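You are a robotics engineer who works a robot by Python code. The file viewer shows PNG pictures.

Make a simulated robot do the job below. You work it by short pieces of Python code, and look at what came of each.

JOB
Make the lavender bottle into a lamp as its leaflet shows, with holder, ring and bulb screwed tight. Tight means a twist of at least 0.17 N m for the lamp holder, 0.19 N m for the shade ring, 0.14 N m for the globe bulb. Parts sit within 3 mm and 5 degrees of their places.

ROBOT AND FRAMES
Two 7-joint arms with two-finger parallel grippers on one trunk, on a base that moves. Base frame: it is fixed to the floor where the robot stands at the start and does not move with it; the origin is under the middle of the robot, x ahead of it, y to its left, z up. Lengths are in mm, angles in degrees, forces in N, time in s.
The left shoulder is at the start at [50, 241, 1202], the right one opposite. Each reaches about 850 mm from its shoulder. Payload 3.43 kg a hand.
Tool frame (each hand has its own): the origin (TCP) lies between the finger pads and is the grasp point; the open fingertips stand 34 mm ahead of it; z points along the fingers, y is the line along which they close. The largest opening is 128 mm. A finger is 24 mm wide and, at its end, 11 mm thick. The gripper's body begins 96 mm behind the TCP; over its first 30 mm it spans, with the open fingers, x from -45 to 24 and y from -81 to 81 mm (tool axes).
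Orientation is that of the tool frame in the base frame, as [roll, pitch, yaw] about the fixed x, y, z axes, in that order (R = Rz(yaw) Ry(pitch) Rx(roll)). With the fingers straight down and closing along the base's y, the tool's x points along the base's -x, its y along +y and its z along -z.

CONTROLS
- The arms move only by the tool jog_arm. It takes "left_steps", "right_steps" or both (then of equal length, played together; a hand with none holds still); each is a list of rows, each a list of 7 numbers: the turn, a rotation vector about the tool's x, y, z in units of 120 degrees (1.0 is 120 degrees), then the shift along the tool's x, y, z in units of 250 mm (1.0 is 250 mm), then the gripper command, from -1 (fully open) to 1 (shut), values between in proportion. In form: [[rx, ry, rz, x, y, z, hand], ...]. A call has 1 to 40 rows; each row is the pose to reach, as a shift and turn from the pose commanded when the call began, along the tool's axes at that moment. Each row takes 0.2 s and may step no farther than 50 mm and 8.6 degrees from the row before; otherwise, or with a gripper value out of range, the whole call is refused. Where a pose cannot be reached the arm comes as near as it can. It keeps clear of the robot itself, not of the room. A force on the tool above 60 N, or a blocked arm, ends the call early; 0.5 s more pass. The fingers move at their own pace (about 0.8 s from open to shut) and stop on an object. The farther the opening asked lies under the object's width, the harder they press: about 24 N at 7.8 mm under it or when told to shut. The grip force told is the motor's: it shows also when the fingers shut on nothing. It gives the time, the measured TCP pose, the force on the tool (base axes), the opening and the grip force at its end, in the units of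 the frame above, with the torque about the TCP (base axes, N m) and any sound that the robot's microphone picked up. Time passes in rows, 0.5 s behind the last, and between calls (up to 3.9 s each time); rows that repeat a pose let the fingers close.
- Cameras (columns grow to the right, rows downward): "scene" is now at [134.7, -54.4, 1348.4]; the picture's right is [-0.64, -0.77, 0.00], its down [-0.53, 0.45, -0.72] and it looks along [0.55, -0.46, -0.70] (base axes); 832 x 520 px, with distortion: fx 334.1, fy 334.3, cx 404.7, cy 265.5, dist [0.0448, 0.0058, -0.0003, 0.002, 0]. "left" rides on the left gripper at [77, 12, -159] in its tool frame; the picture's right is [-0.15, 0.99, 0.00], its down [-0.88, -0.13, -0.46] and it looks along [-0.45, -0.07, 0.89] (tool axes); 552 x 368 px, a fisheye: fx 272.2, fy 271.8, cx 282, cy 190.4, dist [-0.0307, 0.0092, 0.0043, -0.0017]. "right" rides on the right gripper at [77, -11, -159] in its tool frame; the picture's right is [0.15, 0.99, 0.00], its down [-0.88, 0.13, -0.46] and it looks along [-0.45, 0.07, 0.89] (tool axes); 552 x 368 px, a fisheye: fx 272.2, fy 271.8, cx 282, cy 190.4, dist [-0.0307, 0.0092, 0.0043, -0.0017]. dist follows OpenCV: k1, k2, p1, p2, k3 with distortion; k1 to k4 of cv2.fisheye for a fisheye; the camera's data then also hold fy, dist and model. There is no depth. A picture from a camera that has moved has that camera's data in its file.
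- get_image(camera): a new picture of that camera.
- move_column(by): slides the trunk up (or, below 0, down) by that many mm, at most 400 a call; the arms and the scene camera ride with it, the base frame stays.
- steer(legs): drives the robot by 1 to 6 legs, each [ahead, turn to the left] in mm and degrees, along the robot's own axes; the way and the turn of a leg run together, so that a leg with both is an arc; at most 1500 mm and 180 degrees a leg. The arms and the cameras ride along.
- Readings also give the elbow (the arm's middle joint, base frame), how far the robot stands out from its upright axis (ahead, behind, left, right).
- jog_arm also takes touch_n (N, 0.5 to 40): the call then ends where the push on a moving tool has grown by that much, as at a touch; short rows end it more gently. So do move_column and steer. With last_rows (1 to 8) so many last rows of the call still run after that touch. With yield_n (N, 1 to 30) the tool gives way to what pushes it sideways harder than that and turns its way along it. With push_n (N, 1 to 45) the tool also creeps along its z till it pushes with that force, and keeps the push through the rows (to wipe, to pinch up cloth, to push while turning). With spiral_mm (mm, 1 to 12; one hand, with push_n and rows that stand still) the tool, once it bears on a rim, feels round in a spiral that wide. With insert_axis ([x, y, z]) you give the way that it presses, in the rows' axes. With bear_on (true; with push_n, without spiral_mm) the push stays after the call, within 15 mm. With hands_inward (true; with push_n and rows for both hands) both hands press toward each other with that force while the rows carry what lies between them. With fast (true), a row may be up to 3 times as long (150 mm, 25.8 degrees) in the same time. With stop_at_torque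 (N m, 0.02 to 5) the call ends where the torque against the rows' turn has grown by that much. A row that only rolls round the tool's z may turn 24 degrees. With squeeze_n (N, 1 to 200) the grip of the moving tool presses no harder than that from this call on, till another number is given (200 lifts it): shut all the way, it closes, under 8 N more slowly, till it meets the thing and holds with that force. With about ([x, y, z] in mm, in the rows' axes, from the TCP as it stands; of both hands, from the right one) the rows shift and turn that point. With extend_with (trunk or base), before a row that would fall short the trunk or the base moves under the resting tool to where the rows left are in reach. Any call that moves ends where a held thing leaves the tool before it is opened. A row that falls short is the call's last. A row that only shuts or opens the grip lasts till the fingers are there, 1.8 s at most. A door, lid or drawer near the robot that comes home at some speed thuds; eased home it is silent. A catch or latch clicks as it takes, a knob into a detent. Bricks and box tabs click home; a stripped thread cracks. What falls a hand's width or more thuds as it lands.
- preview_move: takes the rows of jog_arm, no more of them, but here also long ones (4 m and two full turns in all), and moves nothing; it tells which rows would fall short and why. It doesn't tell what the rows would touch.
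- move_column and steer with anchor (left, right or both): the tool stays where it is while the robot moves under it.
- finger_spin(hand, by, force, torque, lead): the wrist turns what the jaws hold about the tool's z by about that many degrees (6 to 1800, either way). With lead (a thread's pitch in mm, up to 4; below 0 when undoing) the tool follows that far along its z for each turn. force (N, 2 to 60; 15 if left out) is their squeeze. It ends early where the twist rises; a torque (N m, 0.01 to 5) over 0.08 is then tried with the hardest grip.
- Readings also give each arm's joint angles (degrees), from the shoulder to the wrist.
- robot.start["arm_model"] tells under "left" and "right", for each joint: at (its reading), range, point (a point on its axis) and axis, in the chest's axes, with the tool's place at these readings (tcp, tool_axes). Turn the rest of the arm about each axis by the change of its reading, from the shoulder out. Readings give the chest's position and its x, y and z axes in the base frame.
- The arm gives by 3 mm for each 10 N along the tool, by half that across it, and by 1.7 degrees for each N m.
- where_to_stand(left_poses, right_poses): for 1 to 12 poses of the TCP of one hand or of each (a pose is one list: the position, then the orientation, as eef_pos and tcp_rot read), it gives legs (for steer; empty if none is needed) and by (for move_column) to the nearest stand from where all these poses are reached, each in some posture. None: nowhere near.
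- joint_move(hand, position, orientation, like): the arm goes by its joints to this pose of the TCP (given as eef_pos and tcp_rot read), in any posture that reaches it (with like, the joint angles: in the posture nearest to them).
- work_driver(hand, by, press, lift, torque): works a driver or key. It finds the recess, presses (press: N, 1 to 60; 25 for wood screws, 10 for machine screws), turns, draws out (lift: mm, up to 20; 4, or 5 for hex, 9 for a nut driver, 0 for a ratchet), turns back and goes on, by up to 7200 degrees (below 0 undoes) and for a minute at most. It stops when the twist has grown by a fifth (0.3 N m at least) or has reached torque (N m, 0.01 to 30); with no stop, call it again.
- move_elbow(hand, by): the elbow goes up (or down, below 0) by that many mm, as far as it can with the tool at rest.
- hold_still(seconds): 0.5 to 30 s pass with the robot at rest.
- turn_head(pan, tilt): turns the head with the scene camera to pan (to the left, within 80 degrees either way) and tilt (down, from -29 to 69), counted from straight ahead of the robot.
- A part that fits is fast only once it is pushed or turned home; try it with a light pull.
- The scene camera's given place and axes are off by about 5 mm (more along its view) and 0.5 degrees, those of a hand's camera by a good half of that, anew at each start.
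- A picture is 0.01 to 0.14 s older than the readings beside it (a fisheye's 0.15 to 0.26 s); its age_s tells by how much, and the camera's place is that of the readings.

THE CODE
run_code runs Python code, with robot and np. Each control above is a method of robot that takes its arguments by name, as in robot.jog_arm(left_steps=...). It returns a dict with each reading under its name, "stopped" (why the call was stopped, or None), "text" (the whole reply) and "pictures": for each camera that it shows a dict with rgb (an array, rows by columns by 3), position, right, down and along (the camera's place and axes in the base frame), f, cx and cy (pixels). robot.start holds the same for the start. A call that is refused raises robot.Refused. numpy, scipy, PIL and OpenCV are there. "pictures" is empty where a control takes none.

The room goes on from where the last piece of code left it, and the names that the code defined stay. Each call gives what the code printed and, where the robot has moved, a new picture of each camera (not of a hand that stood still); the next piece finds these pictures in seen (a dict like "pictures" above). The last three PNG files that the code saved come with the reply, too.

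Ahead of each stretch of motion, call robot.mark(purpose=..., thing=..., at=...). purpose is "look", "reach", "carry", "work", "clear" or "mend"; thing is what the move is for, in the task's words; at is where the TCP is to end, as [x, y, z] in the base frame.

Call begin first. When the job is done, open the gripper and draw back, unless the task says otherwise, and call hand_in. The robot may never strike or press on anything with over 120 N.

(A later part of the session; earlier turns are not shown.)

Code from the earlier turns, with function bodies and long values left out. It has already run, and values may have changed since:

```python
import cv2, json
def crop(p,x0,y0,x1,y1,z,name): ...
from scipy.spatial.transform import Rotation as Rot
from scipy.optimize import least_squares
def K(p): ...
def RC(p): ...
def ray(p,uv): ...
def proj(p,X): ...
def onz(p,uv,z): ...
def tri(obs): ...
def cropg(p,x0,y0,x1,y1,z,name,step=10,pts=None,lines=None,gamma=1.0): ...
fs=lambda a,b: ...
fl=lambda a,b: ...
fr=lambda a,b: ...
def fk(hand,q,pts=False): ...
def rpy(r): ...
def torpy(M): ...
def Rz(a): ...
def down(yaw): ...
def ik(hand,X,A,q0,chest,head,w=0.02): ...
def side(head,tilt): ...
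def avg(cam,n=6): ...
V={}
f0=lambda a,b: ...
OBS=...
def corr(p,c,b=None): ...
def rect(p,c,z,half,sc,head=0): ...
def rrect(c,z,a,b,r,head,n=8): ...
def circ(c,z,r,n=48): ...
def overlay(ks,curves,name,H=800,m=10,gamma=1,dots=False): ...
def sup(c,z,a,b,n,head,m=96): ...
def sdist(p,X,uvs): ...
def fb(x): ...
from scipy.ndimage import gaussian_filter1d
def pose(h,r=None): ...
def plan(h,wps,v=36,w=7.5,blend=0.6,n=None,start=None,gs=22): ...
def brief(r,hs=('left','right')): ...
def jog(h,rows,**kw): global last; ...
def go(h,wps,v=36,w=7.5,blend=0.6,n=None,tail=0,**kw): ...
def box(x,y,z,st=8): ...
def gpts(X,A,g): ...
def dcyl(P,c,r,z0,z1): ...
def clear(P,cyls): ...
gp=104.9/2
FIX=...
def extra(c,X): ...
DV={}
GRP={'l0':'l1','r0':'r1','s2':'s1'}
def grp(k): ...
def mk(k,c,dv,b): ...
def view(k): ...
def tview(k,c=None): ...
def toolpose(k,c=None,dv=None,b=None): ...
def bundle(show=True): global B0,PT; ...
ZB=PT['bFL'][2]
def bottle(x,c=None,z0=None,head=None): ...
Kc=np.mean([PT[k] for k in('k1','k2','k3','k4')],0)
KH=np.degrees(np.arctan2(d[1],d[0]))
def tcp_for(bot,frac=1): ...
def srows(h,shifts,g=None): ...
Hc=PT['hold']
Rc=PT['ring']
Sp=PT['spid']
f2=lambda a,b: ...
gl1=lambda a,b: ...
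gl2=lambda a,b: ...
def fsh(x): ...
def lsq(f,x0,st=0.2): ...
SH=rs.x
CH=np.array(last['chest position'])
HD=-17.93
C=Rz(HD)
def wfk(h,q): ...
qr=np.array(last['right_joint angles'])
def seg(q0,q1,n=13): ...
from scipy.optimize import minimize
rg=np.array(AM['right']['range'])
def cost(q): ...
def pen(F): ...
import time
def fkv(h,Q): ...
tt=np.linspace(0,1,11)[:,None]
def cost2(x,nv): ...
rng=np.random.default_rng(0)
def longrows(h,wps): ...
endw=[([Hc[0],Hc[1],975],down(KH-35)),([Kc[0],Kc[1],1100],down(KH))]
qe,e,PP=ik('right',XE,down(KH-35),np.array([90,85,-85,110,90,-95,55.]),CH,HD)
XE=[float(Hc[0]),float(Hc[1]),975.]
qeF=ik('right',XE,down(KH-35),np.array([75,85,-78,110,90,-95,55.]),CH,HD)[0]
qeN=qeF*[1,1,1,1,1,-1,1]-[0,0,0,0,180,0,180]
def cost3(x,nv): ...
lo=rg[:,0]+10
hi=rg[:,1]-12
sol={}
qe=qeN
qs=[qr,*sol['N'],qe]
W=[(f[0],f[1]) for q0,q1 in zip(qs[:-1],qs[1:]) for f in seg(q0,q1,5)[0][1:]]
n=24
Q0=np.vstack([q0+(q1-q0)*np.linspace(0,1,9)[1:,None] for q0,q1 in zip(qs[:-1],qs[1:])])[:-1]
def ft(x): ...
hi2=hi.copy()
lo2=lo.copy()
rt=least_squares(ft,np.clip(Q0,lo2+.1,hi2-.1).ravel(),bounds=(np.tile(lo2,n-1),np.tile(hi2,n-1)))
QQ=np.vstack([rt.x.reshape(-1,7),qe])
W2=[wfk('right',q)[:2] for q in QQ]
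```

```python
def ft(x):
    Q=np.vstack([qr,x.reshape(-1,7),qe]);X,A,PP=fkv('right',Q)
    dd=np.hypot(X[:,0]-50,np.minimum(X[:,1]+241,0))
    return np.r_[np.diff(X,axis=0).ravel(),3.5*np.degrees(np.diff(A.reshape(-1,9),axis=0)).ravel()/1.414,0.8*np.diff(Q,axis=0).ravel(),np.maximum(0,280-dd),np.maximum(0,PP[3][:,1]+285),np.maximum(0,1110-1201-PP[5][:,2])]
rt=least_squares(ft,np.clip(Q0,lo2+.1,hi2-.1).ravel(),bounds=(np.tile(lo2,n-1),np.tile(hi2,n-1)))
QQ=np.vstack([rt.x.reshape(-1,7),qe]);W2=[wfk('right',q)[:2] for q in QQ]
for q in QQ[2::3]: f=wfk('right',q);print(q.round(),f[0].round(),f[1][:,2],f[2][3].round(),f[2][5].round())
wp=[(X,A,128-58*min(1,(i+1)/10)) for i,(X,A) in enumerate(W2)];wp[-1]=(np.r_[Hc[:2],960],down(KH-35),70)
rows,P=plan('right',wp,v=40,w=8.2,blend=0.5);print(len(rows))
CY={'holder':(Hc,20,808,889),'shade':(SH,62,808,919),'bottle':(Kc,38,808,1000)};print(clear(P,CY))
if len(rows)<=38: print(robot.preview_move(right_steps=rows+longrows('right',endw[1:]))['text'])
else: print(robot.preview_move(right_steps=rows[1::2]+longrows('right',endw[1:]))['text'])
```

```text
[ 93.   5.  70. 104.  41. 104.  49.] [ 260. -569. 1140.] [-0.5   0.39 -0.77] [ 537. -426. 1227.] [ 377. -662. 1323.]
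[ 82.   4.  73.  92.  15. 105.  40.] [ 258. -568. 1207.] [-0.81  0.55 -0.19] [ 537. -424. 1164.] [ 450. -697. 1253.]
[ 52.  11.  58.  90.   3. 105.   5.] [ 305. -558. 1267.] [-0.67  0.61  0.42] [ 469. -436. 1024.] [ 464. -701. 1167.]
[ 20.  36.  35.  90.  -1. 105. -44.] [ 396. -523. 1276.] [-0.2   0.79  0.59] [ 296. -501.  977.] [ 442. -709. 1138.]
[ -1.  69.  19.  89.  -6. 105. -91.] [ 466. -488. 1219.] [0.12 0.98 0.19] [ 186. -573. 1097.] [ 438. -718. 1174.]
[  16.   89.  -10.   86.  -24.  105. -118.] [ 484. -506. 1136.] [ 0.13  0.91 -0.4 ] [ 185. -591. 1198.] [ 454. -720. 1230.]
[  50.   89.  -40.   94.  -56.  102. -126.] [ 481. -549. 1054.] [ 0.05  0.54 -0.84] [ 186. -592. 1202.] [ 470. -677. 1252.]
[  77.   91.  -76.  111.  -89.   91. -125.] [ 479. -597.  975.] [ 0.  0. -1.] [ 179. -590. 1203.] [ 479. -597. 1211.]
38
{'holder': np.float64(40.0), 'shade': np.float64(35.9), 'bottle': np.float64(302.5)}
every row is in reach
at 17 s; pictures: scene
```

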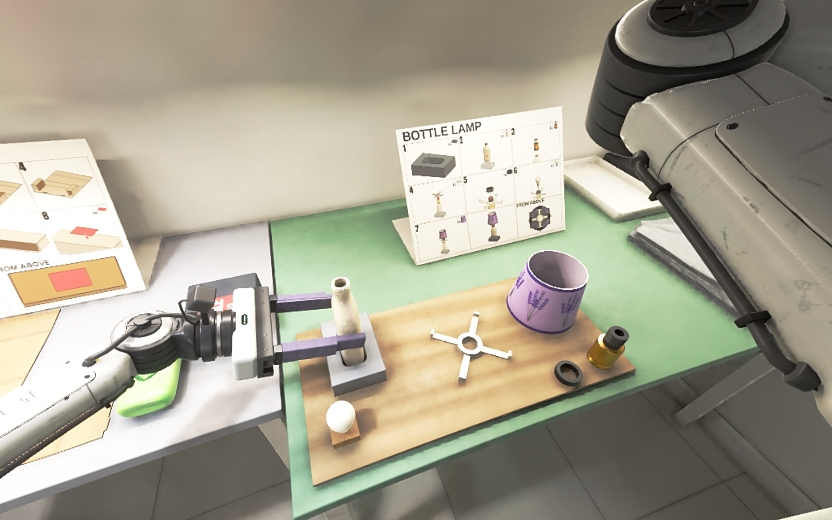

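```python
robot.mark(purpose="reach",thing="lamp holder",at=[float(Hc[0]),float(Hc[1]),858.])
r=jog('right',rows);r7=r
for c in ('scene','left','right'): V[c[0]+'7']=avg(c,6)
def holder(c,z0): return [circ(c,z0,20),circ(c,z0+50,20),circ(c,z0+50,13),circ(c,z0+80.7,13),circ(c,z0+80.7,6)]
overlay(['r7'],holder(Hc,ZB)+[circ(Rc,ZB,20),circ(Rc,Rc[2],20),circ(Rc,Rc[2],14),circ(Sp,Sp[2],14),PT['bFR'],circ(SH,SH[2],SH[3])],'a.png',H=900,dots=True,m=10)
```

```text
t 25.4 stopped: None ["right joints allow a turn about the tool's z of: [300.0, -40.0]"]
  left [743.1, -226.8, 919.0] [-179.9, -75.5, -106.6] F [0.6, -0.3, 2.8] M [-0.12, -0.12, 0.0] gap 73.8 24.1 q [52.0, 33.1, -73.0, 80.6, -40.6, 42.5, -89.1]
  right [478.7, -594.4, 961.5] [-179.9, -0.1, 128.0] F [-0.3, 0.5, -0.1] M [0.03, 0.01, -0.03] gap 71.3 0.1 q [13.4, 93.1, -16.5, 111.7, -88.3, 86.1, -125.1]
  chest [285.2, -45.1, 1202.5]
at 25 s; pictures: scene, right, a.png
```

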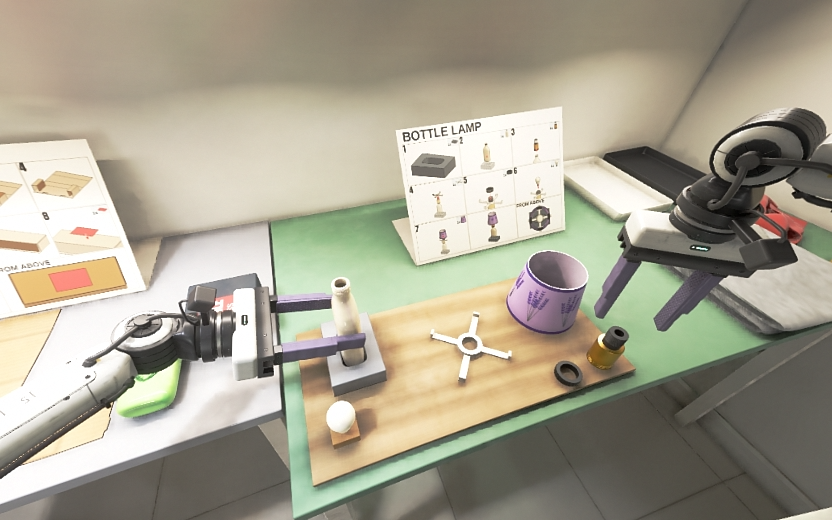

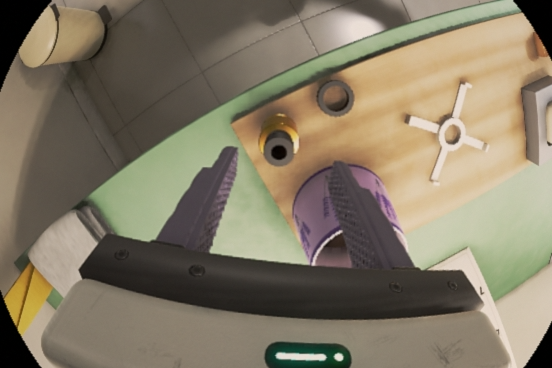

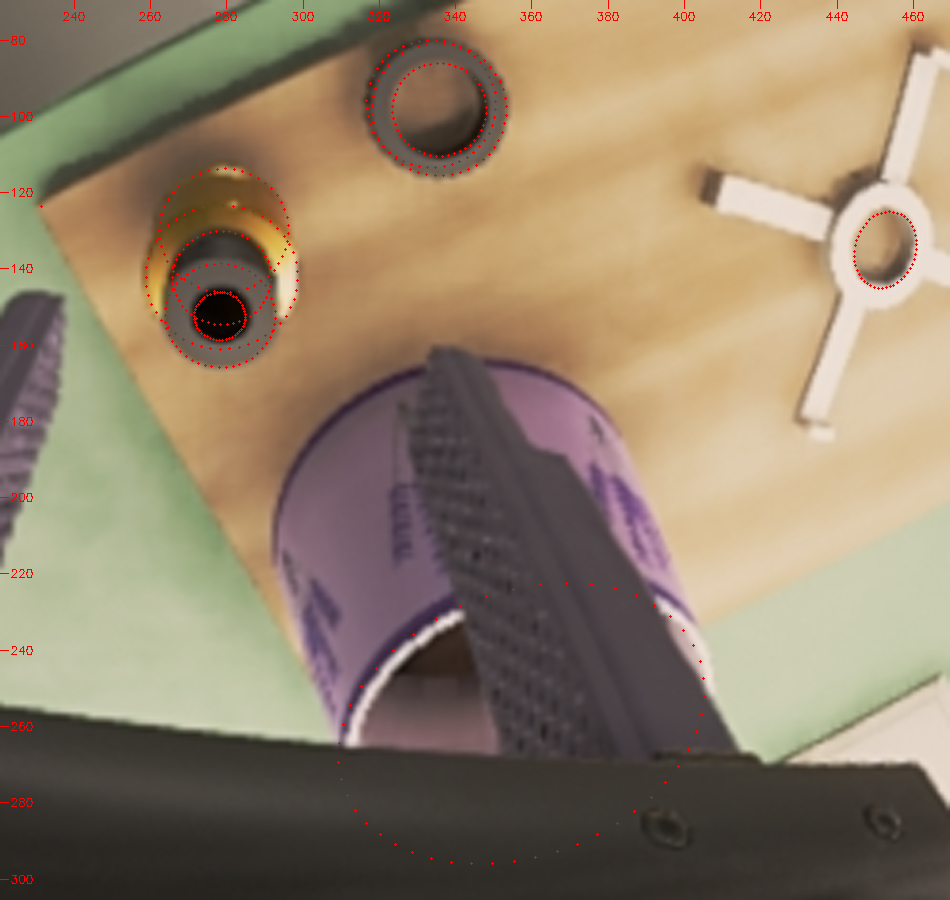

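```python
g=71.3/2
tips=np.array([[x,y,34] for x in(-12,12) for y in(-g-11,-g,g,g+11)])
g1=cropg(V['r7'],205,70,365,200,8,'a.png',10,pts=proj(tview('r7'),tips),gamma=0.7)
X7,A7=pose('right',r7);print(toolpose('r7')[0],X7,Rot.from_matrix(toolpose('r7')[1]@A7.T).as_rotvec(degrees=True))
f1=cropg(V['s7'],545,240,735,395,7,'b.png',10,pts=proj(view('s7'),tips@A7.T+X7),gamma=0.8)
g2=cropg(V['r7'],395,65,552,195,8,'c.png',10)
```

```text
[ 479.75 -593.9   959.97] [ 478.7 -594.4  961.5] [-0.24 -0.2   0.02]
at 25 s; pictures: a.png, b.png, c.png
```

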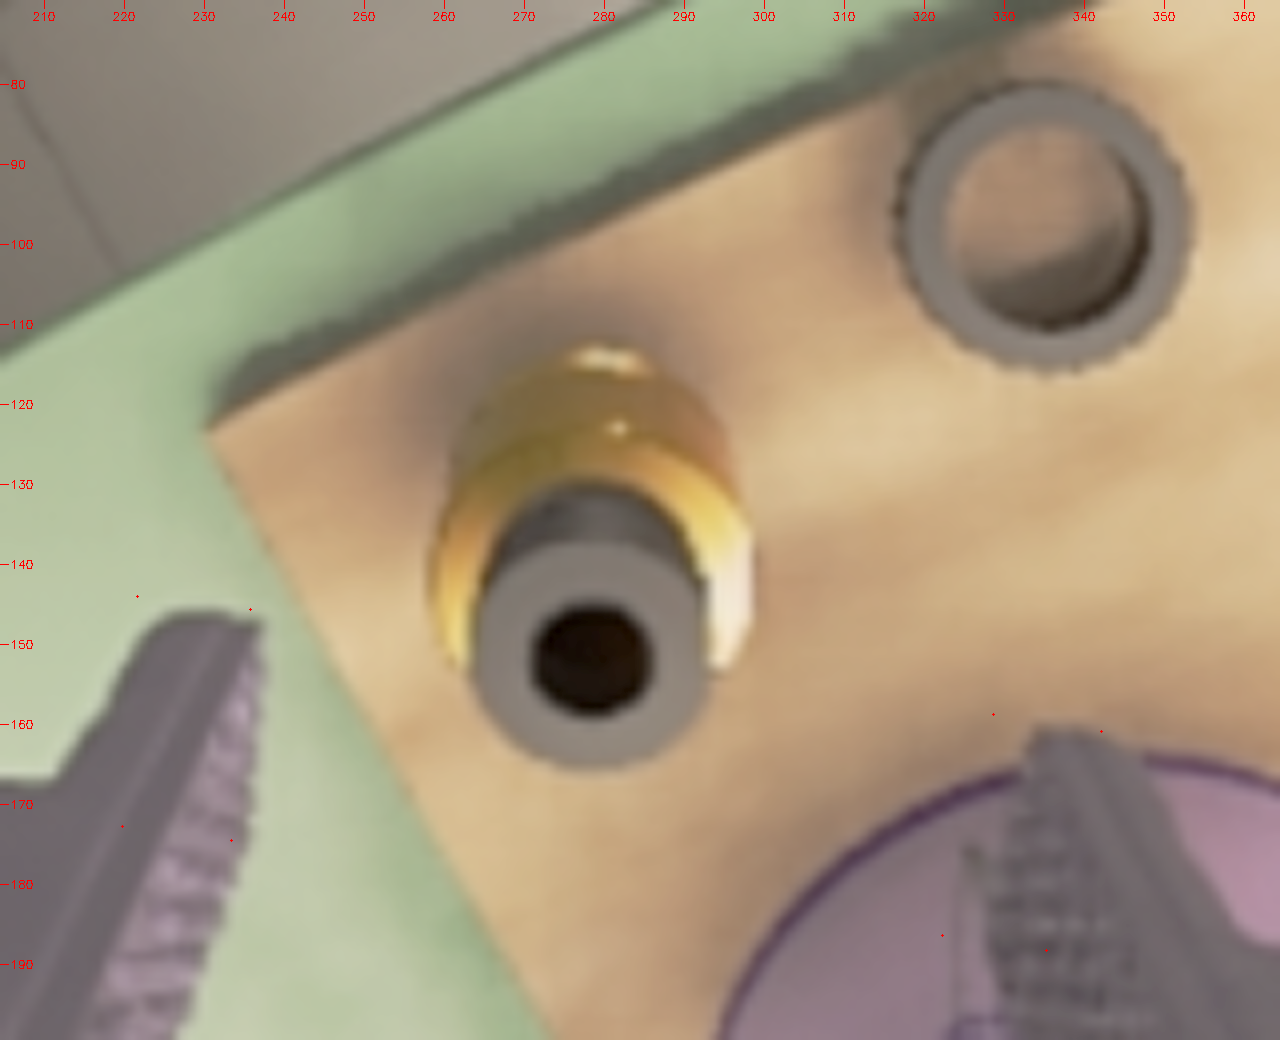

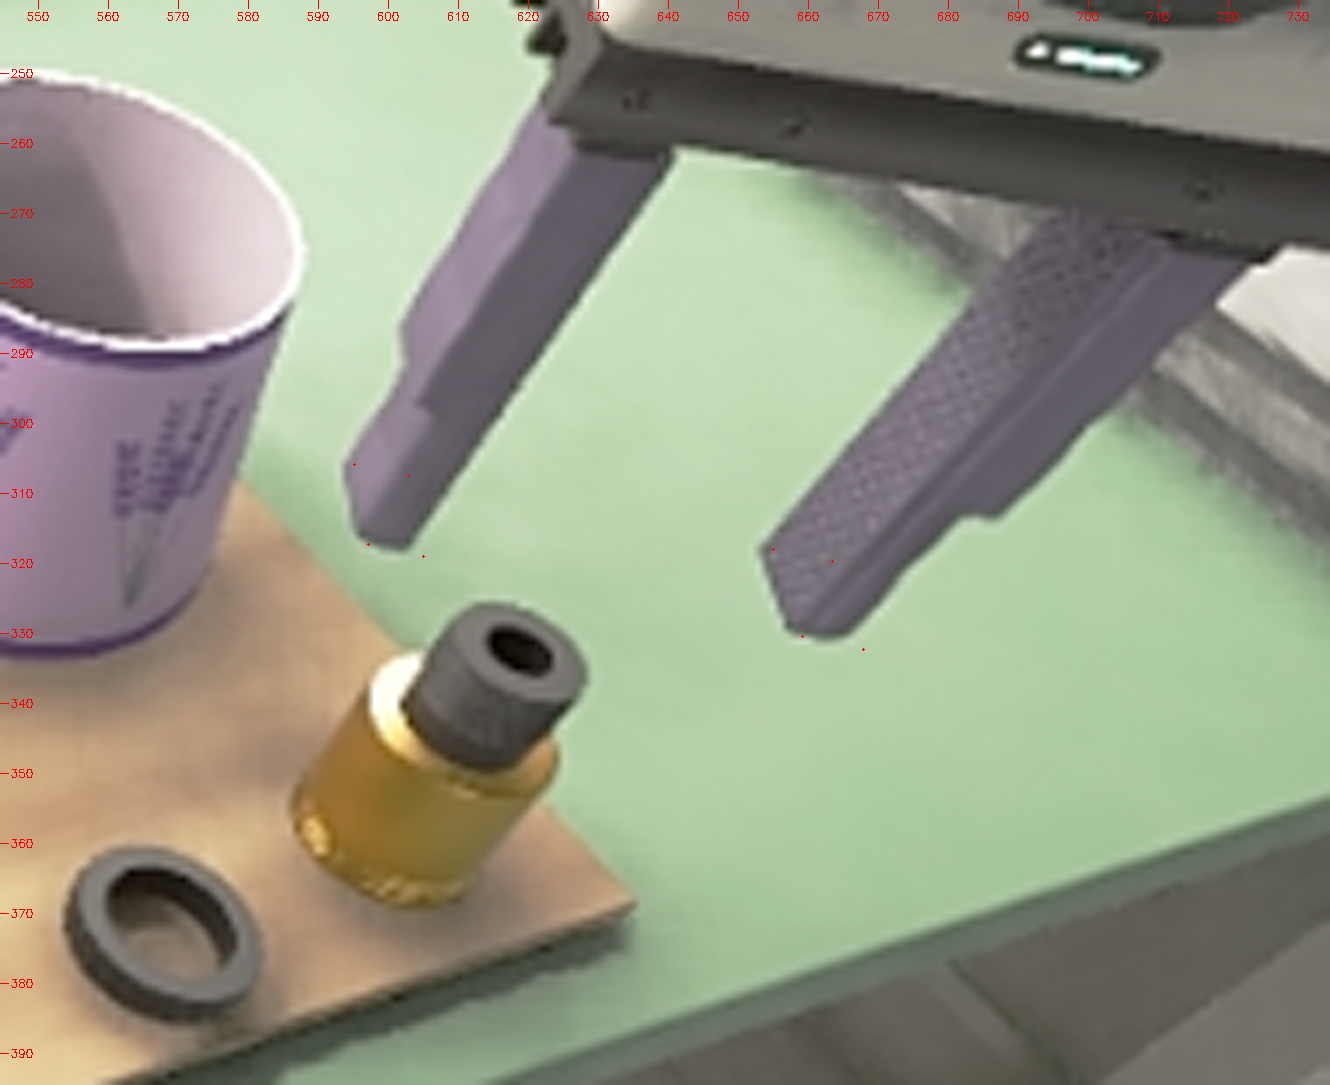

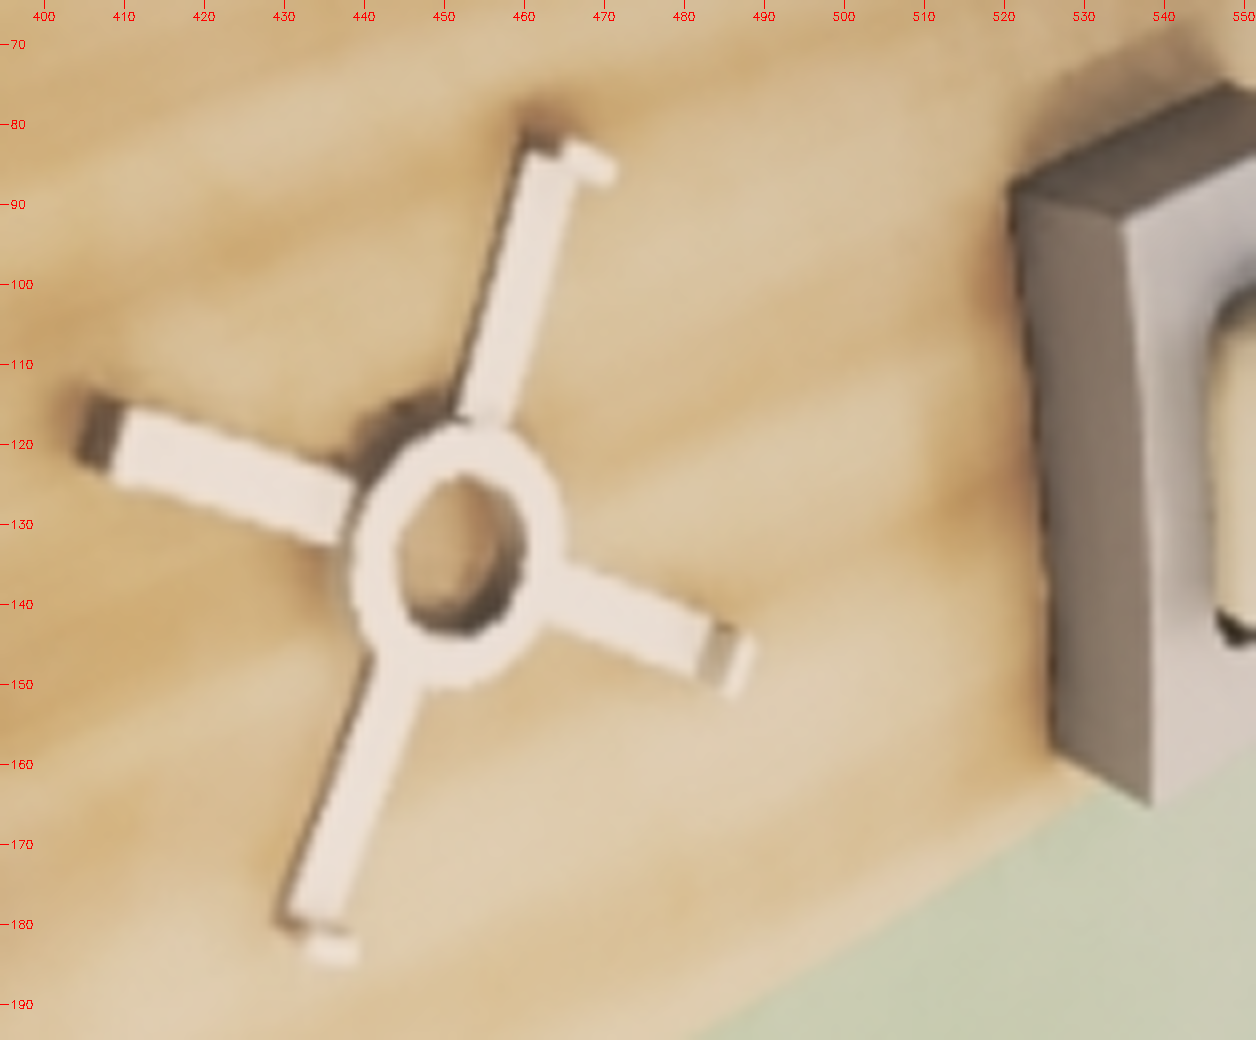

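```python
for n_,uv in {'hold':g1(591,659),'ring':g1(1049,229),'bFR':g1(204,433),'spid':g2(461,555),'k2':g2(1122,223),'k3':g2(1153,808)}.items(): OBS[n_]['r7']=uv
FIXT=[('l2',[0,-gp-1.1,34],FIX[0][2]),('l2',[0,gp+1.1,34],FIX[1][2]),('r7',[0,-g-1.1,34],g1(256,736)),('r7',[0,g+1.1,34],g1(1008,839))]
FIXW=[('s2','l2',[0,-gp-1.1,34],FIX[2][2]),('s2','l2',[0,gp+6,34],FIX[3][2]),('s7','r7',[0,-g-1.1,34],f1(774,593)),('s7','r7',[0,g+6,34],f1(375.5,509))]
GRP['s7']='s7'
for n_,uv in {'hold':f1(520,652),'ring':f1(170,921),'bFR':f1(636,903)}.items(): OBS[n_]['s7']=uv
def shift(a,b,x0,y0,x1,y1):
    A=cv2.cvtColor(V[a]['rgb'][y0:y1,x0:x1],cv2.COLOR_RGB2GRAY).astype(np.float32);B=cv2.cvtColor(V[b]['rgb'][y0:y1,x0:x1],cv2.COLOR_RGB2GRAY).astype(np.float32)
    return cv2.findTransformECC(A,B,np.eye(2,3,dtype=np.float32),cv2.MOTION_TRANSLATION,(3,100,1e-6))[1][:,2]
for n_ in('spid','bFL','k1','k2','bulb'):
    u,v=OBS[n_]['s1'].astype(int);d=shift('s1','s7',u-14,v-14,u+14,v+14);print(n_,d);OBS[n_]['s7']=OBS[n_]['s1']+d
OBS['tA']={'r7':g2(588,163),'s1':f2(255,826),'l1':gl1(962,232),'l2':gl2(1029,602)}
OBS['tB']={'r7':g2(740,668),'s1':f2(72,552)}
OBS['tC']={'r7':g2(332,950),'s1':f2(338,438),'l2':gl2(449,738)}
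OBS['tD']={'s1':f2(542,674),'l1':gl1(664,362),'l2':gl2(770,489)}
bundle()
Xt,At=toolpose('r7');print(Xt,X7,torpy(At));ZB=PT['bFL'][2];Hc=PT['hold'];print(At.T@(Hc-Xt))
```

```text
spid [ 0.06 -0.12]
bFL [-0.09 -0.59]
k1 [1.79 0.09]
k2 [3.91 0.4 ]
bulb [ 0.12 -0.37]
{'s': array([ 2.65,  1.41,  1.34,  0.32,  0.39, -0.49]), 'l': array([-0.84,  2.94, -0.09, -0.48,  0.24, -0.12]), 'r': array([-1.73, -0.23, -0.83,  0.09, -0.06,  0.06])} [ 0.75 -0.35 -0.05] {'l1': array([ 0.16,  0.16,  1.78,  0.29,  0.02, -0.45]), 'l2': array([ 0.35, -0.82,  0.06, -0.76,  0.36,  0.19]), 'r1': array([ 0.64, -0.01, -1.09,  0.02, -0.03, -0.14]), 's0': array([ 0.52,  0.34, -0.32,  0.07,  0.1 , -0.06]), 's1': array([ 0.2 ,  0.14,  0.55,  0.05,  0.04, -0.01]), 'l3': array([ 0.01, -0.79, -0.26, -0.62,  0.33,  0.13]), 'l4': array([ 0.01, -0.79, -0.26, -0.62,  0.33,  0.13]), 'l5': array([ 0.01, -0.79, -0.26, -0.62,  0.33,  0.13]), 'l6': array([ 0.01, -0.79, -0.26, -0.62,  0.33,  0.13]), 'r7': array([-0.08,  0.76,  0.29, -0.02,  0.14,  0.21]), 's7': array([-0.37, -0.28, -0.17,  0.  ,  0.  , -0.1 ])} cost 68.70703709777989 fix [-0.14 -0.23 -1.08  0.44 -0.5  -0.34 -0.73 -0.43 -0.59  0.01 -1.21  0.11 -0.16 -0.15 -0.77 -0.56]
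bFR [ 432.41 -633.45  806.32] {'l0': [-0.1, -1.2], 'r0': [-0.7, -0.3]}
bFL [596.   -98.73 806.33] {'l0': [0.7, 0.3]}
bBL [ 844.39 -174.96  806.31] {'s1': [0.1, -0.6]}
tFL [580.81 -63.97 797.8 ] {}
hold [ 478.46 -597.98  887.48] {}
ring [ 491.9  -523.81  819.19] {}
spid [ 630.61 -426.11  816.96] {}
neck [ 603.78 -249.36  983.88] {}
bulb [ 632.86 -166.95  860.31] {}
k1 [ 689.99 -179.19  838.94] {'s7': [-1.0, -0.3]}
k2 [ 664.76 -264.65  838.94] {'s1': [0.4, 0.9], 's7': [-3.0, 0.2]}
k3 [ 787.33 -301.37  838.99] {'l1': [0.6, -0.3]}
k4 [ 813.48 -217.13  838.97] {}
k1b [ 690.44 -178.6   806.34] {}
sprig [ 600.14 -549.24  822.62] {'l0': [0.6, 0.2]}
w1 [ 619.8  -142.09  823.76] {}
w2 [ 607.81 -180.65  823.73] {}
tA [ 588.43 -368.32  820.45] {'s1': [0.1, -0.8]}
tB [ 689.06 -384.17  819.99] {}
tC [ 673.   -484.35  820.02] {}
tD [ 573.35 -469.21  821.25] {'l2': [-0.7, -0.1]}
[ 480.64 -594.22  960.08] [ 478.7 -594.4  961.5] [179.87   0.2  127.9 ]
[-1.38 -4.19 72.6 ]
at 25 s; pictures: none, as the robot has not moved
```

```python
del OBS['k1']['s7'],OBS['k2']['s7']
print('base shift',shift('s6','s7',322,360,395,400),'neck',shift('s6','s7',325,270,355,300),'bulb',shift('s6','s7',320,400,365,452))
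bundle(False);Xt,At=toolpose('r7');ZB=PT['bFL'][2];Hc=PT['hold'];print(At.T@(Hc-Xt),ZB)
rows,P=plan('right',[(np.r_[Hc[:2],ZB+52],down(KH-35),56)],v=26,start=(Xt,A7))
r=jog('right',rows);r8=r
for c in ('scene','right'): V[c[0]+'8']=avg(c,6)
def tcirc(z,r,c=(0,0),n=48): return circ(c,z,r,n)
g=r['right_finger_gap']/2+1.1
overlay([tview('r8')],[tcirc(52,20),tcirc(2,20),tcirc(2,13),tcirc(-29,13),tcirc(-29,6.5),np.array([[x,y,34] for x in(-12,12) for y in(-g,g)])],'a.png',H=900,dots=True,m=20,gamma=.7)
```

```text
base shift [0.03 0.22] neck [0.08 0.47] bulb [0.1  0.19]
{'s': array([ 3.03,  1.58,  1.53,  0.33,  0.38, -0.49]), 'l': array([-0.8 ,  2.99, -0.  , -0.46,  0.24, -0.12]), 'r': array([-1.79, -0.14, -0.87,  0.1 , -0.04,  0.06])} [ 0.73 -0.43 -0.04] {'l1': array([ 0.19,  0.14,  1.6 ,  0.27,  0.02, -0.44]), 'l2': array([ 0.34, -0.69,  0.1 , -0.72,  0.36,  0.18]), 'r1': array([ 0.7 ,  0.02, -1.01,  0.01, -0.04, -0.15]), 's0': array([ 0.48,  0.35, -0.56,  0.08,  0.09, -0.05]), 's1': array([-0.06,  0.09,  0.21,  0.06,  0.04, -0.  ]), 'l3': array([ 0.01, -0.79, -0.26, -0.62,  0.33,  0.13]), 'l4': array([ 0.01, -0.79, -0.26, -0.62,  0.33,  0.13]), 'l5': array([ 0.01, -0.79, -0.26, -0.62,  0.33,  0.13]), 'l6': array([ 0.01, -0.79, -0.26, -0.62,  0.33,  0.13]), 'r7': array([-0.23,  0.82,  0.21,  0.  ,  0.17,  0.22]), 's7': array([-0.01, -0.22,  0.42, -0.02,  0.01, -0.12])} cost 50.17066126373908 fix [-0.19 -0.24 -1.08  0.43 -0.5  -0.38 -0.75 -0.47 -0.57  0.08 -1.19  0.14 -0.14 -0.17 -0.86 -0.64]
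[-1.34 -4.16 72.47] 806.5640932314424
t 27.0 stopped: None ["right joints allow a turn about the tool's z of: [300.0, -40.0]"]
  left [743.1, -226.8, 919.0] [180.0, -75.5, -106.5] F [0.6, -0.8, 2.7] M [-0.11, -0.16, -0.01] gap 73.8 24.0 q [52.0, 33.1, -73.0, 80.5, -40.6, 42.5, -89.1]
  right [478.0, -599.4, 857.4] [-179.9, -0.2, 127.7] F [-0.3, 0.6, -0.1] M [-0.01, -0.02, 0.0] gap 57.4 0.1 q [7.3, 84.5, -23.3, 107.1, -100.0, 76.5, -125.9]
  chest [285.2, -45.1, 1202.5]
at 27 s; pictures: scene, right, a.png
```

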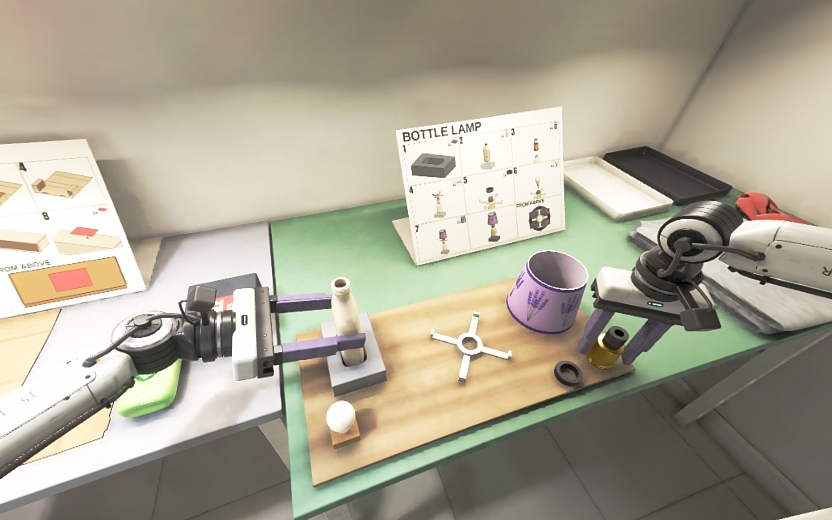

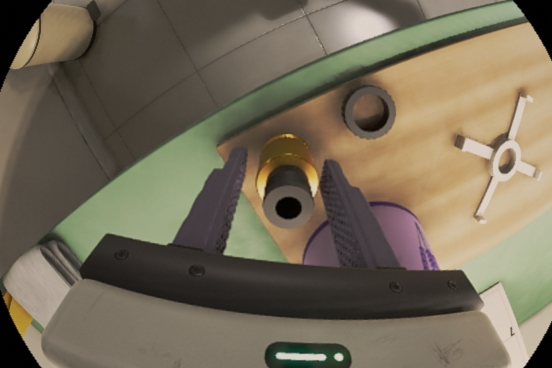

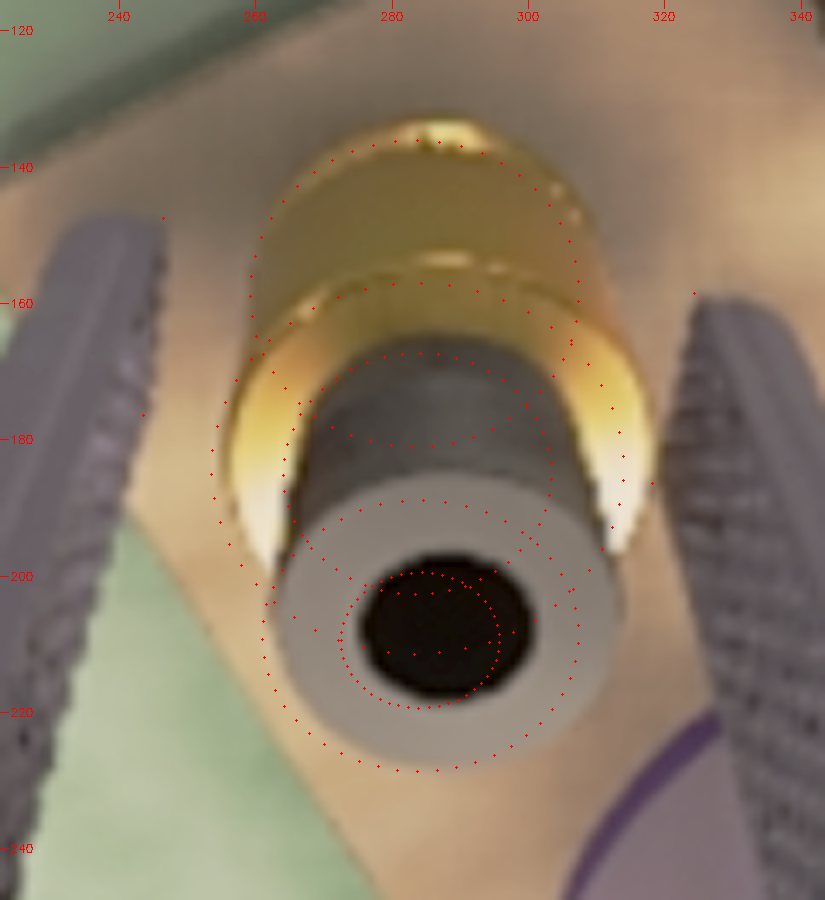

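```python
from scipy.ndimage import map_coordinates,gaussian_filter
def edges(p,X,rng_=4,ch=None,sign=0):
    uv=proj(p,X);t=np.gradient(uv,axis=0);nrm=np.c_[t[:,1],-t[:,0]];nrm/=np.linalg.norm(nrm,axis=1)[:,None]
    im=p['rgb'].astype(float);ss=np.arange(-rng_-1,rng_+1.01,.1);E=[];Wt=[]
    for a,b in zip(uv,nrm):
        q=a+ss[:,None]*b;pr=np.array([map_coordinates(im[...,k],[q[:,1],q[:,0]],order=1,mode='nearest') for k in range(3)])
        gq=np.linalg.norm(gaussian_filter1d(pr,6,axis=1,order=1),axis=0);gq[:10]=0;gq[-10:]=0;i=gq.argmax();E.append(q[i]);Wt.append(gq[i]*10)
    return np.array(E),np.array(Wt)
def arc(c,z,r,a0=0,a1=360,n=60):
    t=np.radians(np.linspace(a0,a1,n));return np.c_[c[0]+r*np.cos(t),c[1]+r*np.sin(t),np.full(n,z)]
def fitc(p,c,z,r,arcs=((0,354),),rng_=4,fixr=False,minw=4):
    x=np.array([c[0],c[1],r],float)
    for it in range(3):
        EW=[edges(p,arc(x,z,x[2],*a),rng_ if it==0 else 2) for a in arcs];E=np.vstack([e[0] for e in EW]);Wt=np.concatenate([e[1] for e in EW]);E=E[Wt>minw];Q=onz(p,E,z)[:,:2]
        rr=least_squares(lambda y:np.r_[np.linalg.norm(Q-y[:2],axis=1)-y[2],np.full(200,(y[2]-r)*(10 if fixr else 0))],x,loss='cauchy',f_scale=.3);x=rr.x
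    return np.r_[x,np.median(np.abs(rr.fun[:len(Q)]))]
t8=tview('r8')
a=fitc(t8,(1.4,2.2),-29,7);b=fitc(t8,(1.4,2.2),-29,14);print(a,b,fitc(t8,(1.4,2.2),2,14,((-70,70),)),fitc(t8,(1.4,2.2),3,20.5,((50,105),(-105,-50))),fitc(t8,(1.4,2.2),52,20.5,((-80,80),)))
DV['r8']=DV['r7'].copy();w8=view('r8')
OBS['hold']['r8']=proj(t8,[a[0],a[1],-29])
for n_,rad in(('ring',14.3),('spid',14.5)):
    for k in('r7','r8'):
        c_=fitc(view(k),PT[n_],PT[n_][2],20 if n_=='ring' else rad,rng_=4 if k=='r8' else 2);print(n_,k,c_);OBS[n_][k]=proj(view(k),[c_[0],c_[1],PT[n_][2]])
g1=cropg(V['r8'],205,75,552,235,4,'a.png',20,pts=proj(w8,[PT[k] for k in('bFR','tA','tB','tC','ring','spid')]))
```

```text
[1.48 2.01 7.26 0.06] [ 1.63  1.98 14.17  0.07] [ 1.65  1.92 13.91  0.07] [ 1.19  2.29 20.26  0.14] [ 0.84  2.05 21.59  0.29]
ring r7 [ 491.43 -523.84   21.5     0.24]
ring r8 [ 494.39 -521.33   20.95    0.18]
spid r7 [ 630.66 -426.01   14.18    0.18]
spid r8 [ 635.27 -423.28   14.56    0.14]
at 27 s; pictures: a.png
```

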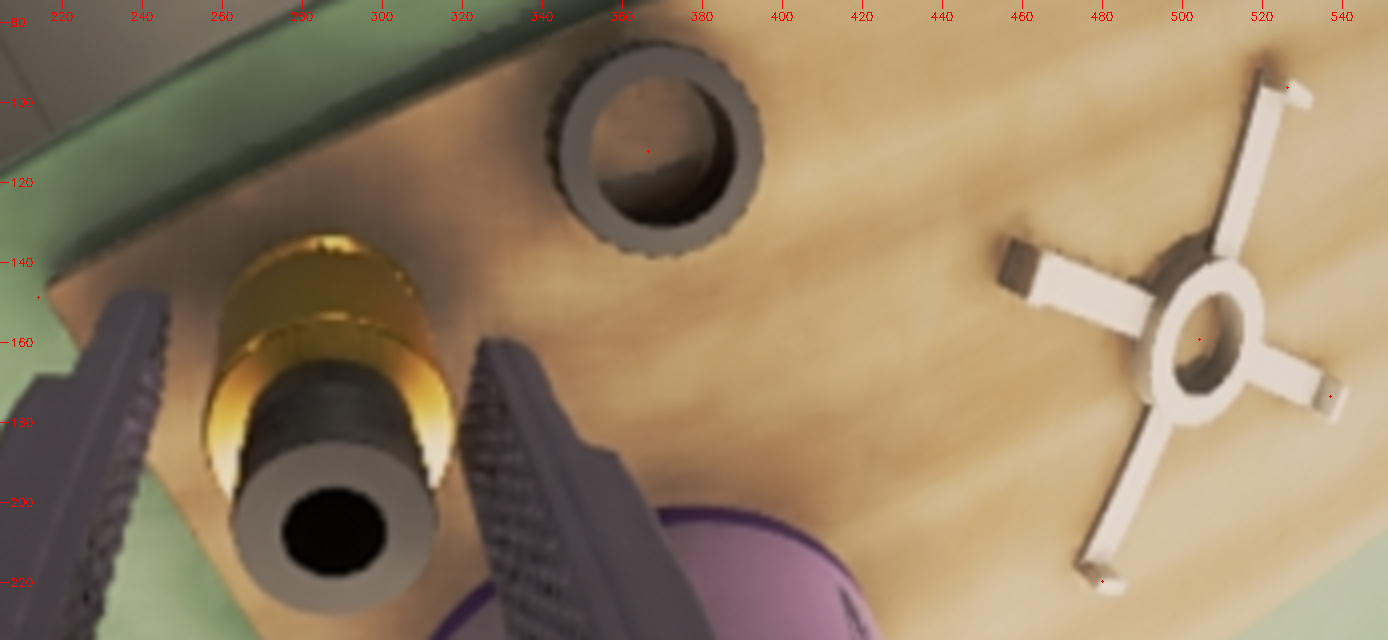

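```python
for n_,uv in {'bFR':g1(46,290),'tA':g1(1300,94),'tB':g1(1338,400),'tC':g1(1108,584)}.items(): OBS[n_]['r8']=uv
bundle(False);Xt,At=toolpose('r8');ZB=PT['bFL'][2];Hc=PT['hold'];o=At.T@(Hc-Xt);print(o,ZB,Hc,Xt,torpy(At))
assert np.abs(o[:2]).max()<4
row=[0.,0.,0.,float(o[0]/250),float(o[1]/250),0.]
r=jog('right',[row+[1-52/64],row+[1.0]]);r9=r
V['r9']=avg('right',6);t9=tview('r9')
print(fitc(t9,(0,0),o[2],7),fitc(t9,(0,0),o[2],14),fitc(t9,(0,0),o[2]+81,21,((-80,80),)))
```

```text
{'s': array([ 2.78,  1.44,  1.74,  0.3 ,  0.39, -0.48]), 'l': array([-0.78,  3.03,  0.14, -0.44,  0.24, -0.13]), 'r': array([-2.  , -0.44, -0.02,  0.04,  0.02,  0.02])} [ 1.26 -0.51 -0.05] {'l1': array([ 0.28,  0.2 ,  1.54,  0.28,  0.02, -0.42]), 'l2': array([ 0.36, -0.74, -0.01, -0.69,  0.39,  0.16]), 'r1': array([ 1.  ,  0.03, -0.91,  0.  , -0.02, -0.1 ]), 's0': array([ 0.47,  0.38, -0.66,  0.08,  0.08, -0.05]), 's1': array([-0.09, -0.  ,  0.32,  0.04,  0.05, -0.  ]), 'l3': array([ 0.01, -0.79, -0.26, -0.62,  0.33,  0.13]), 'l4': array([ 0.01, -0.79, -0.26, -0.62,  0.33,  0.13]), 'l5': array([ 0.01, -0.79, -0.26, -0.62,  0.33,  0.13]), 'l6': array([ 0.01, -0.79, -0.26, -0.62,  0.33,  0.13]), 'r7': array([ 0.29,  0.92, -0.15,  0.14,  0.18,  0.29]), 's7': array([-0.01, -0.18,  0.41, -0.01,  0.01, -0.11]), 'r8': array([-1.07, -0.05,  0.51, -0.23,  0.02, -0.15])} cost 55.043906413349866 fix [-0.26 -0.23 -1.06  0.44 -0.69 -0.45 -0.57 -0.42 -0.5   0.07 -1.14  0.23 -0.18 -0.08 -0.97 -0.62]
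[  2.75   1.79 -30.82] 807.2081354438407 [ 478.35 -597.24  887.92] [ 478.7  -600.59  857.11] [179.99   0.21 127.74]
t 28.2 stopped: None ["right joints allow a turn about the tool's z of: [300.0, -40.0]"]
  left [743.1, -226.8, 919.0] [180.0, -75.5, -106.5] F [0.4, 0.2, 3.6] M [-0.09, -0.14, -0.02] gap 73.8 24.2 q [52.0, 33.1, -73.0, 80.5, -40.6, 42.5, -89.1]
  right [478.2, -597.9, 857.7] [-179.9, -0.1, 127.7] F [0.6, 0.4, -0.6] M [-0.02, -0.05, 0.0] gap 39.5 24.0 q [7.2, 84.6, -23.4, 107.8, -100.2, 76.4, -125.1]
  chest [285.2, -45.1, 1202.5]
[-0.5   0.64  7.13  0.06] [-0.36  0.61 14.02  0.07] [-2.1   0.65 22.06  0.17]
at 28 s; pictures: scene, right
```

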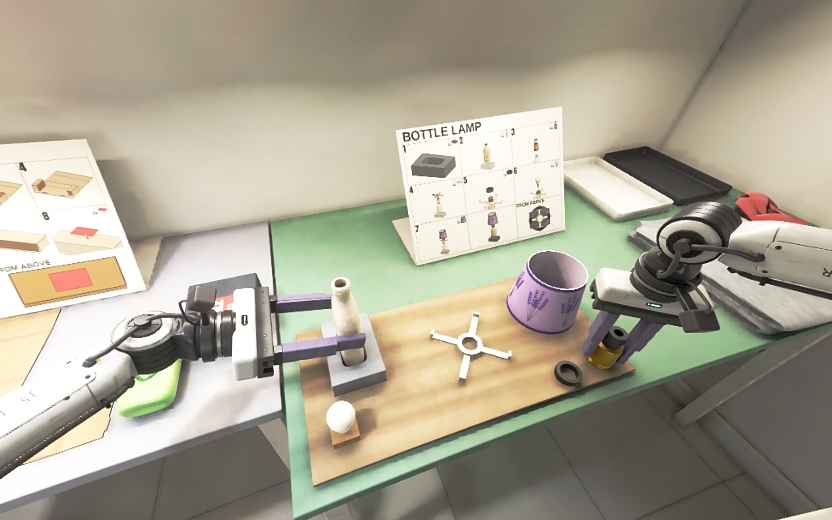

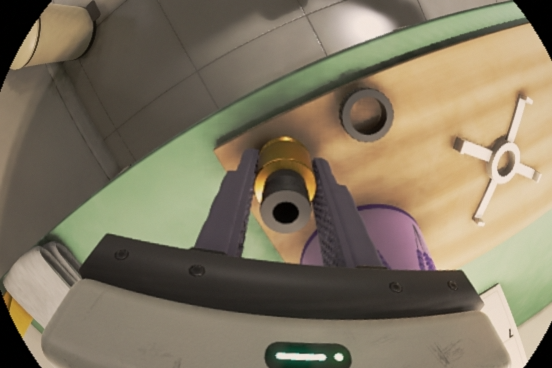

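```python
FIXT.append(('r9',[-0.4,0,o[2]],proj(t9,[-0.4,0.62,o[2]])));FIXT.append(FIXT[-1]);FIXT.append(FIXT[-1])
Kc=np.mean([PT[k] for k in('k1','k2','k3','k4')],0);Hb=PT['neck'][2]-ZB
zn=Kc[2]-21+Hb;NK=fitc(view('s7'),Kc,zn,8.5,rng_=2.5);print(Kc,zn,NK);NK=np.r_[(NK[:2]+Kc[:2])/2,zn]
X,A=pose('right')
wp=[(X+[3,12,75],down(KH-33)),([600,-410,1075],down(KH-15)),(np.r_[NK[:2]-[10,15],zn+50+40],down(KH)),(np.r_[NK[:2],zn+50.3+12],down(KH))]
rows,P=plan('right',wp,v=40,blend=1.0)
CY={'shade':(SH,62,808,919),'bottle':(Kc,16,808,zn),'ring':(PT['ring'],22,808,821)};print(len(rows),clear(P,CY))
pv=robot.preview_move(right_steps=rows)['text'];print(pv);assert 'every row' in pv
robot.mark(purpose="carry",thing="lamp holder",at=[float(NK[0]),float(NK[1]),float(zn+46)])
r=jog('right',rows);r10=r
for c in ('scene','left','right'): V[c[0]+'10']=avg(c,6)
g1=cropg(V['l10'],200,0,330,100,9,'a.png',10);f1=cropg(V['s10'],295,185,385,310,8,'b.png',10)
```

```text
[ 738.71 -240.1   839.72] 995.6208202166099 [ 740.67 -240.6     8.26    0.26]
17 {'shade': np.float64(46.6), 'bottle': np.float64(28.3), 'ring': np.float64(37.7)}
every row is in reach
t 32.1 stopped: None ["right joints allow a turn about the tool's z of: [290.0, -50.0]"]
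  left [743.0, -226.9, 919.0] [180.0, -75.5, -106.6] F [1.3, 0.4, 3.8] M [-0.08, -0.19, 0.02] gap 73.8 23.4 q [52.1, 33.1, -73.1, 80.7, -40.5, 42.4, -89.1]
  right [736.9, -239.8, 1059.1] [179.9, 0.3, 162.6] F [-0.2, 0.2, -1.1] M [0.04, 0.01, 0.0] gap 39.5 24.3 q [97.5, 16.1, -83.4, 81.3, -84.3, 99.5, -114.5]
  chest [285.2, -45.2, 1202.0]
at 32 s; pictures: scene, right, a.png, b.png
```

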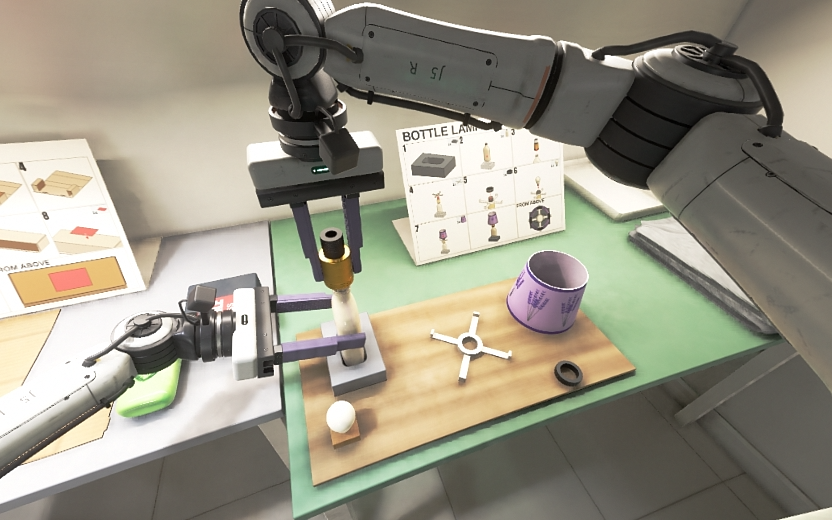

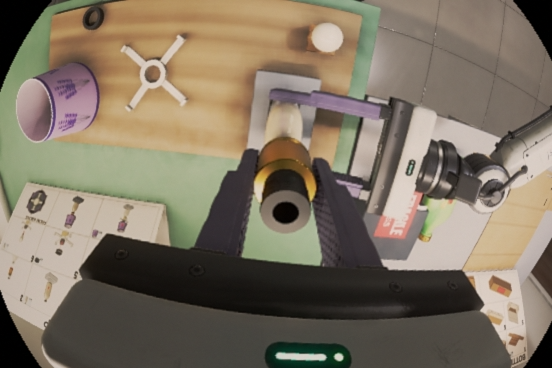

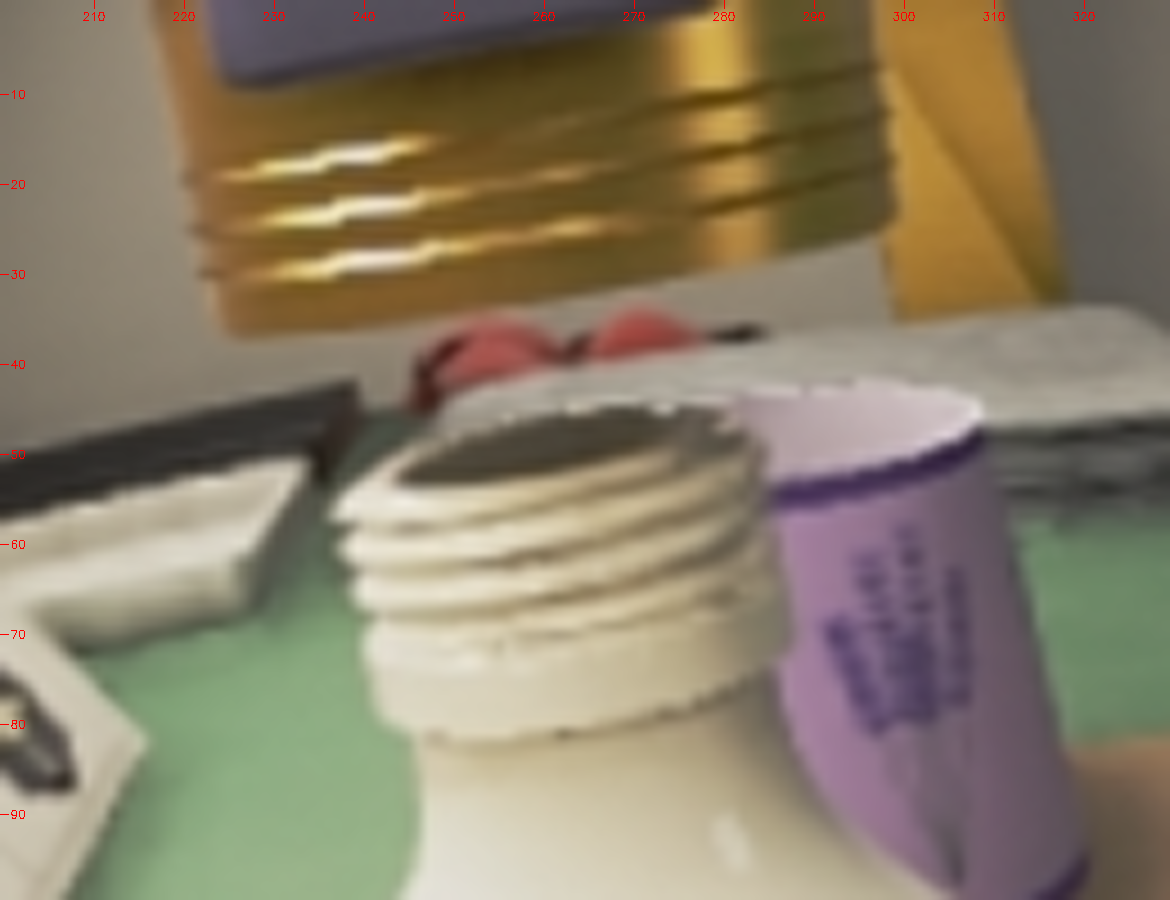

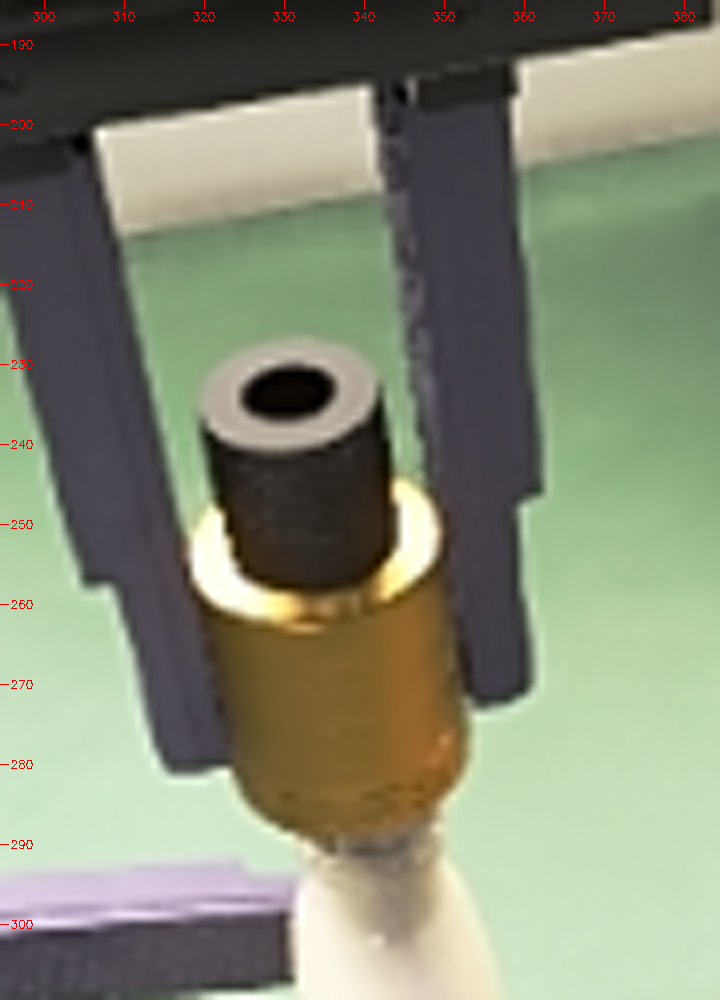

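```python
for k in('l7','l10'): GRP[k]='l10'
DV['l10']=DV['l2'].copy()*0.5;GRP['s8']=GRP['s10']='s7'
print(V['s7']['position'],V['s10']['position'],V['l7']['position'],V['l10']['position'],V['l7']['along'],V['l10']['along'])
print('drift',shift('s7','s10',420,305,520,385),shift('s7','s10',328,296,358,322),shift('l7','l10',330,60,380,110))
DV['r10']=np.zeros(6)
h1=cropg(V['l10'],280,30,480,240,5,'a.png',20,pts=proj(view('l10'),[PT[k] for k in('bFR','tA','tD','ring','spid','k2')]))
h2=cropg(V['r10'],30,0,380,160,4.5,'b.png',20,pts=proj(view('r10'),[PT[k] for k in('bFR','bFL','tA','tB','tC','tD','ring','spid','k1','k2','bulb')]))
crop(V['r10'],0,175,175,335,7,'c.png')
```

```text
[ 421.3 -116.5 1348.5] [ 421.3 -116.6 1348. ] [ 771.1  -94.7 1034.1] [ 771.   -94.8 1034.1] [-0.15 -0.74 -0.66] [-0.15 -0.74 -0.66]
drift [ 0.08 -0.16] [-0.26 -0.59] [0.75 0.7 ]
at 32 s; pictures: a.png, b.png, c.png
```

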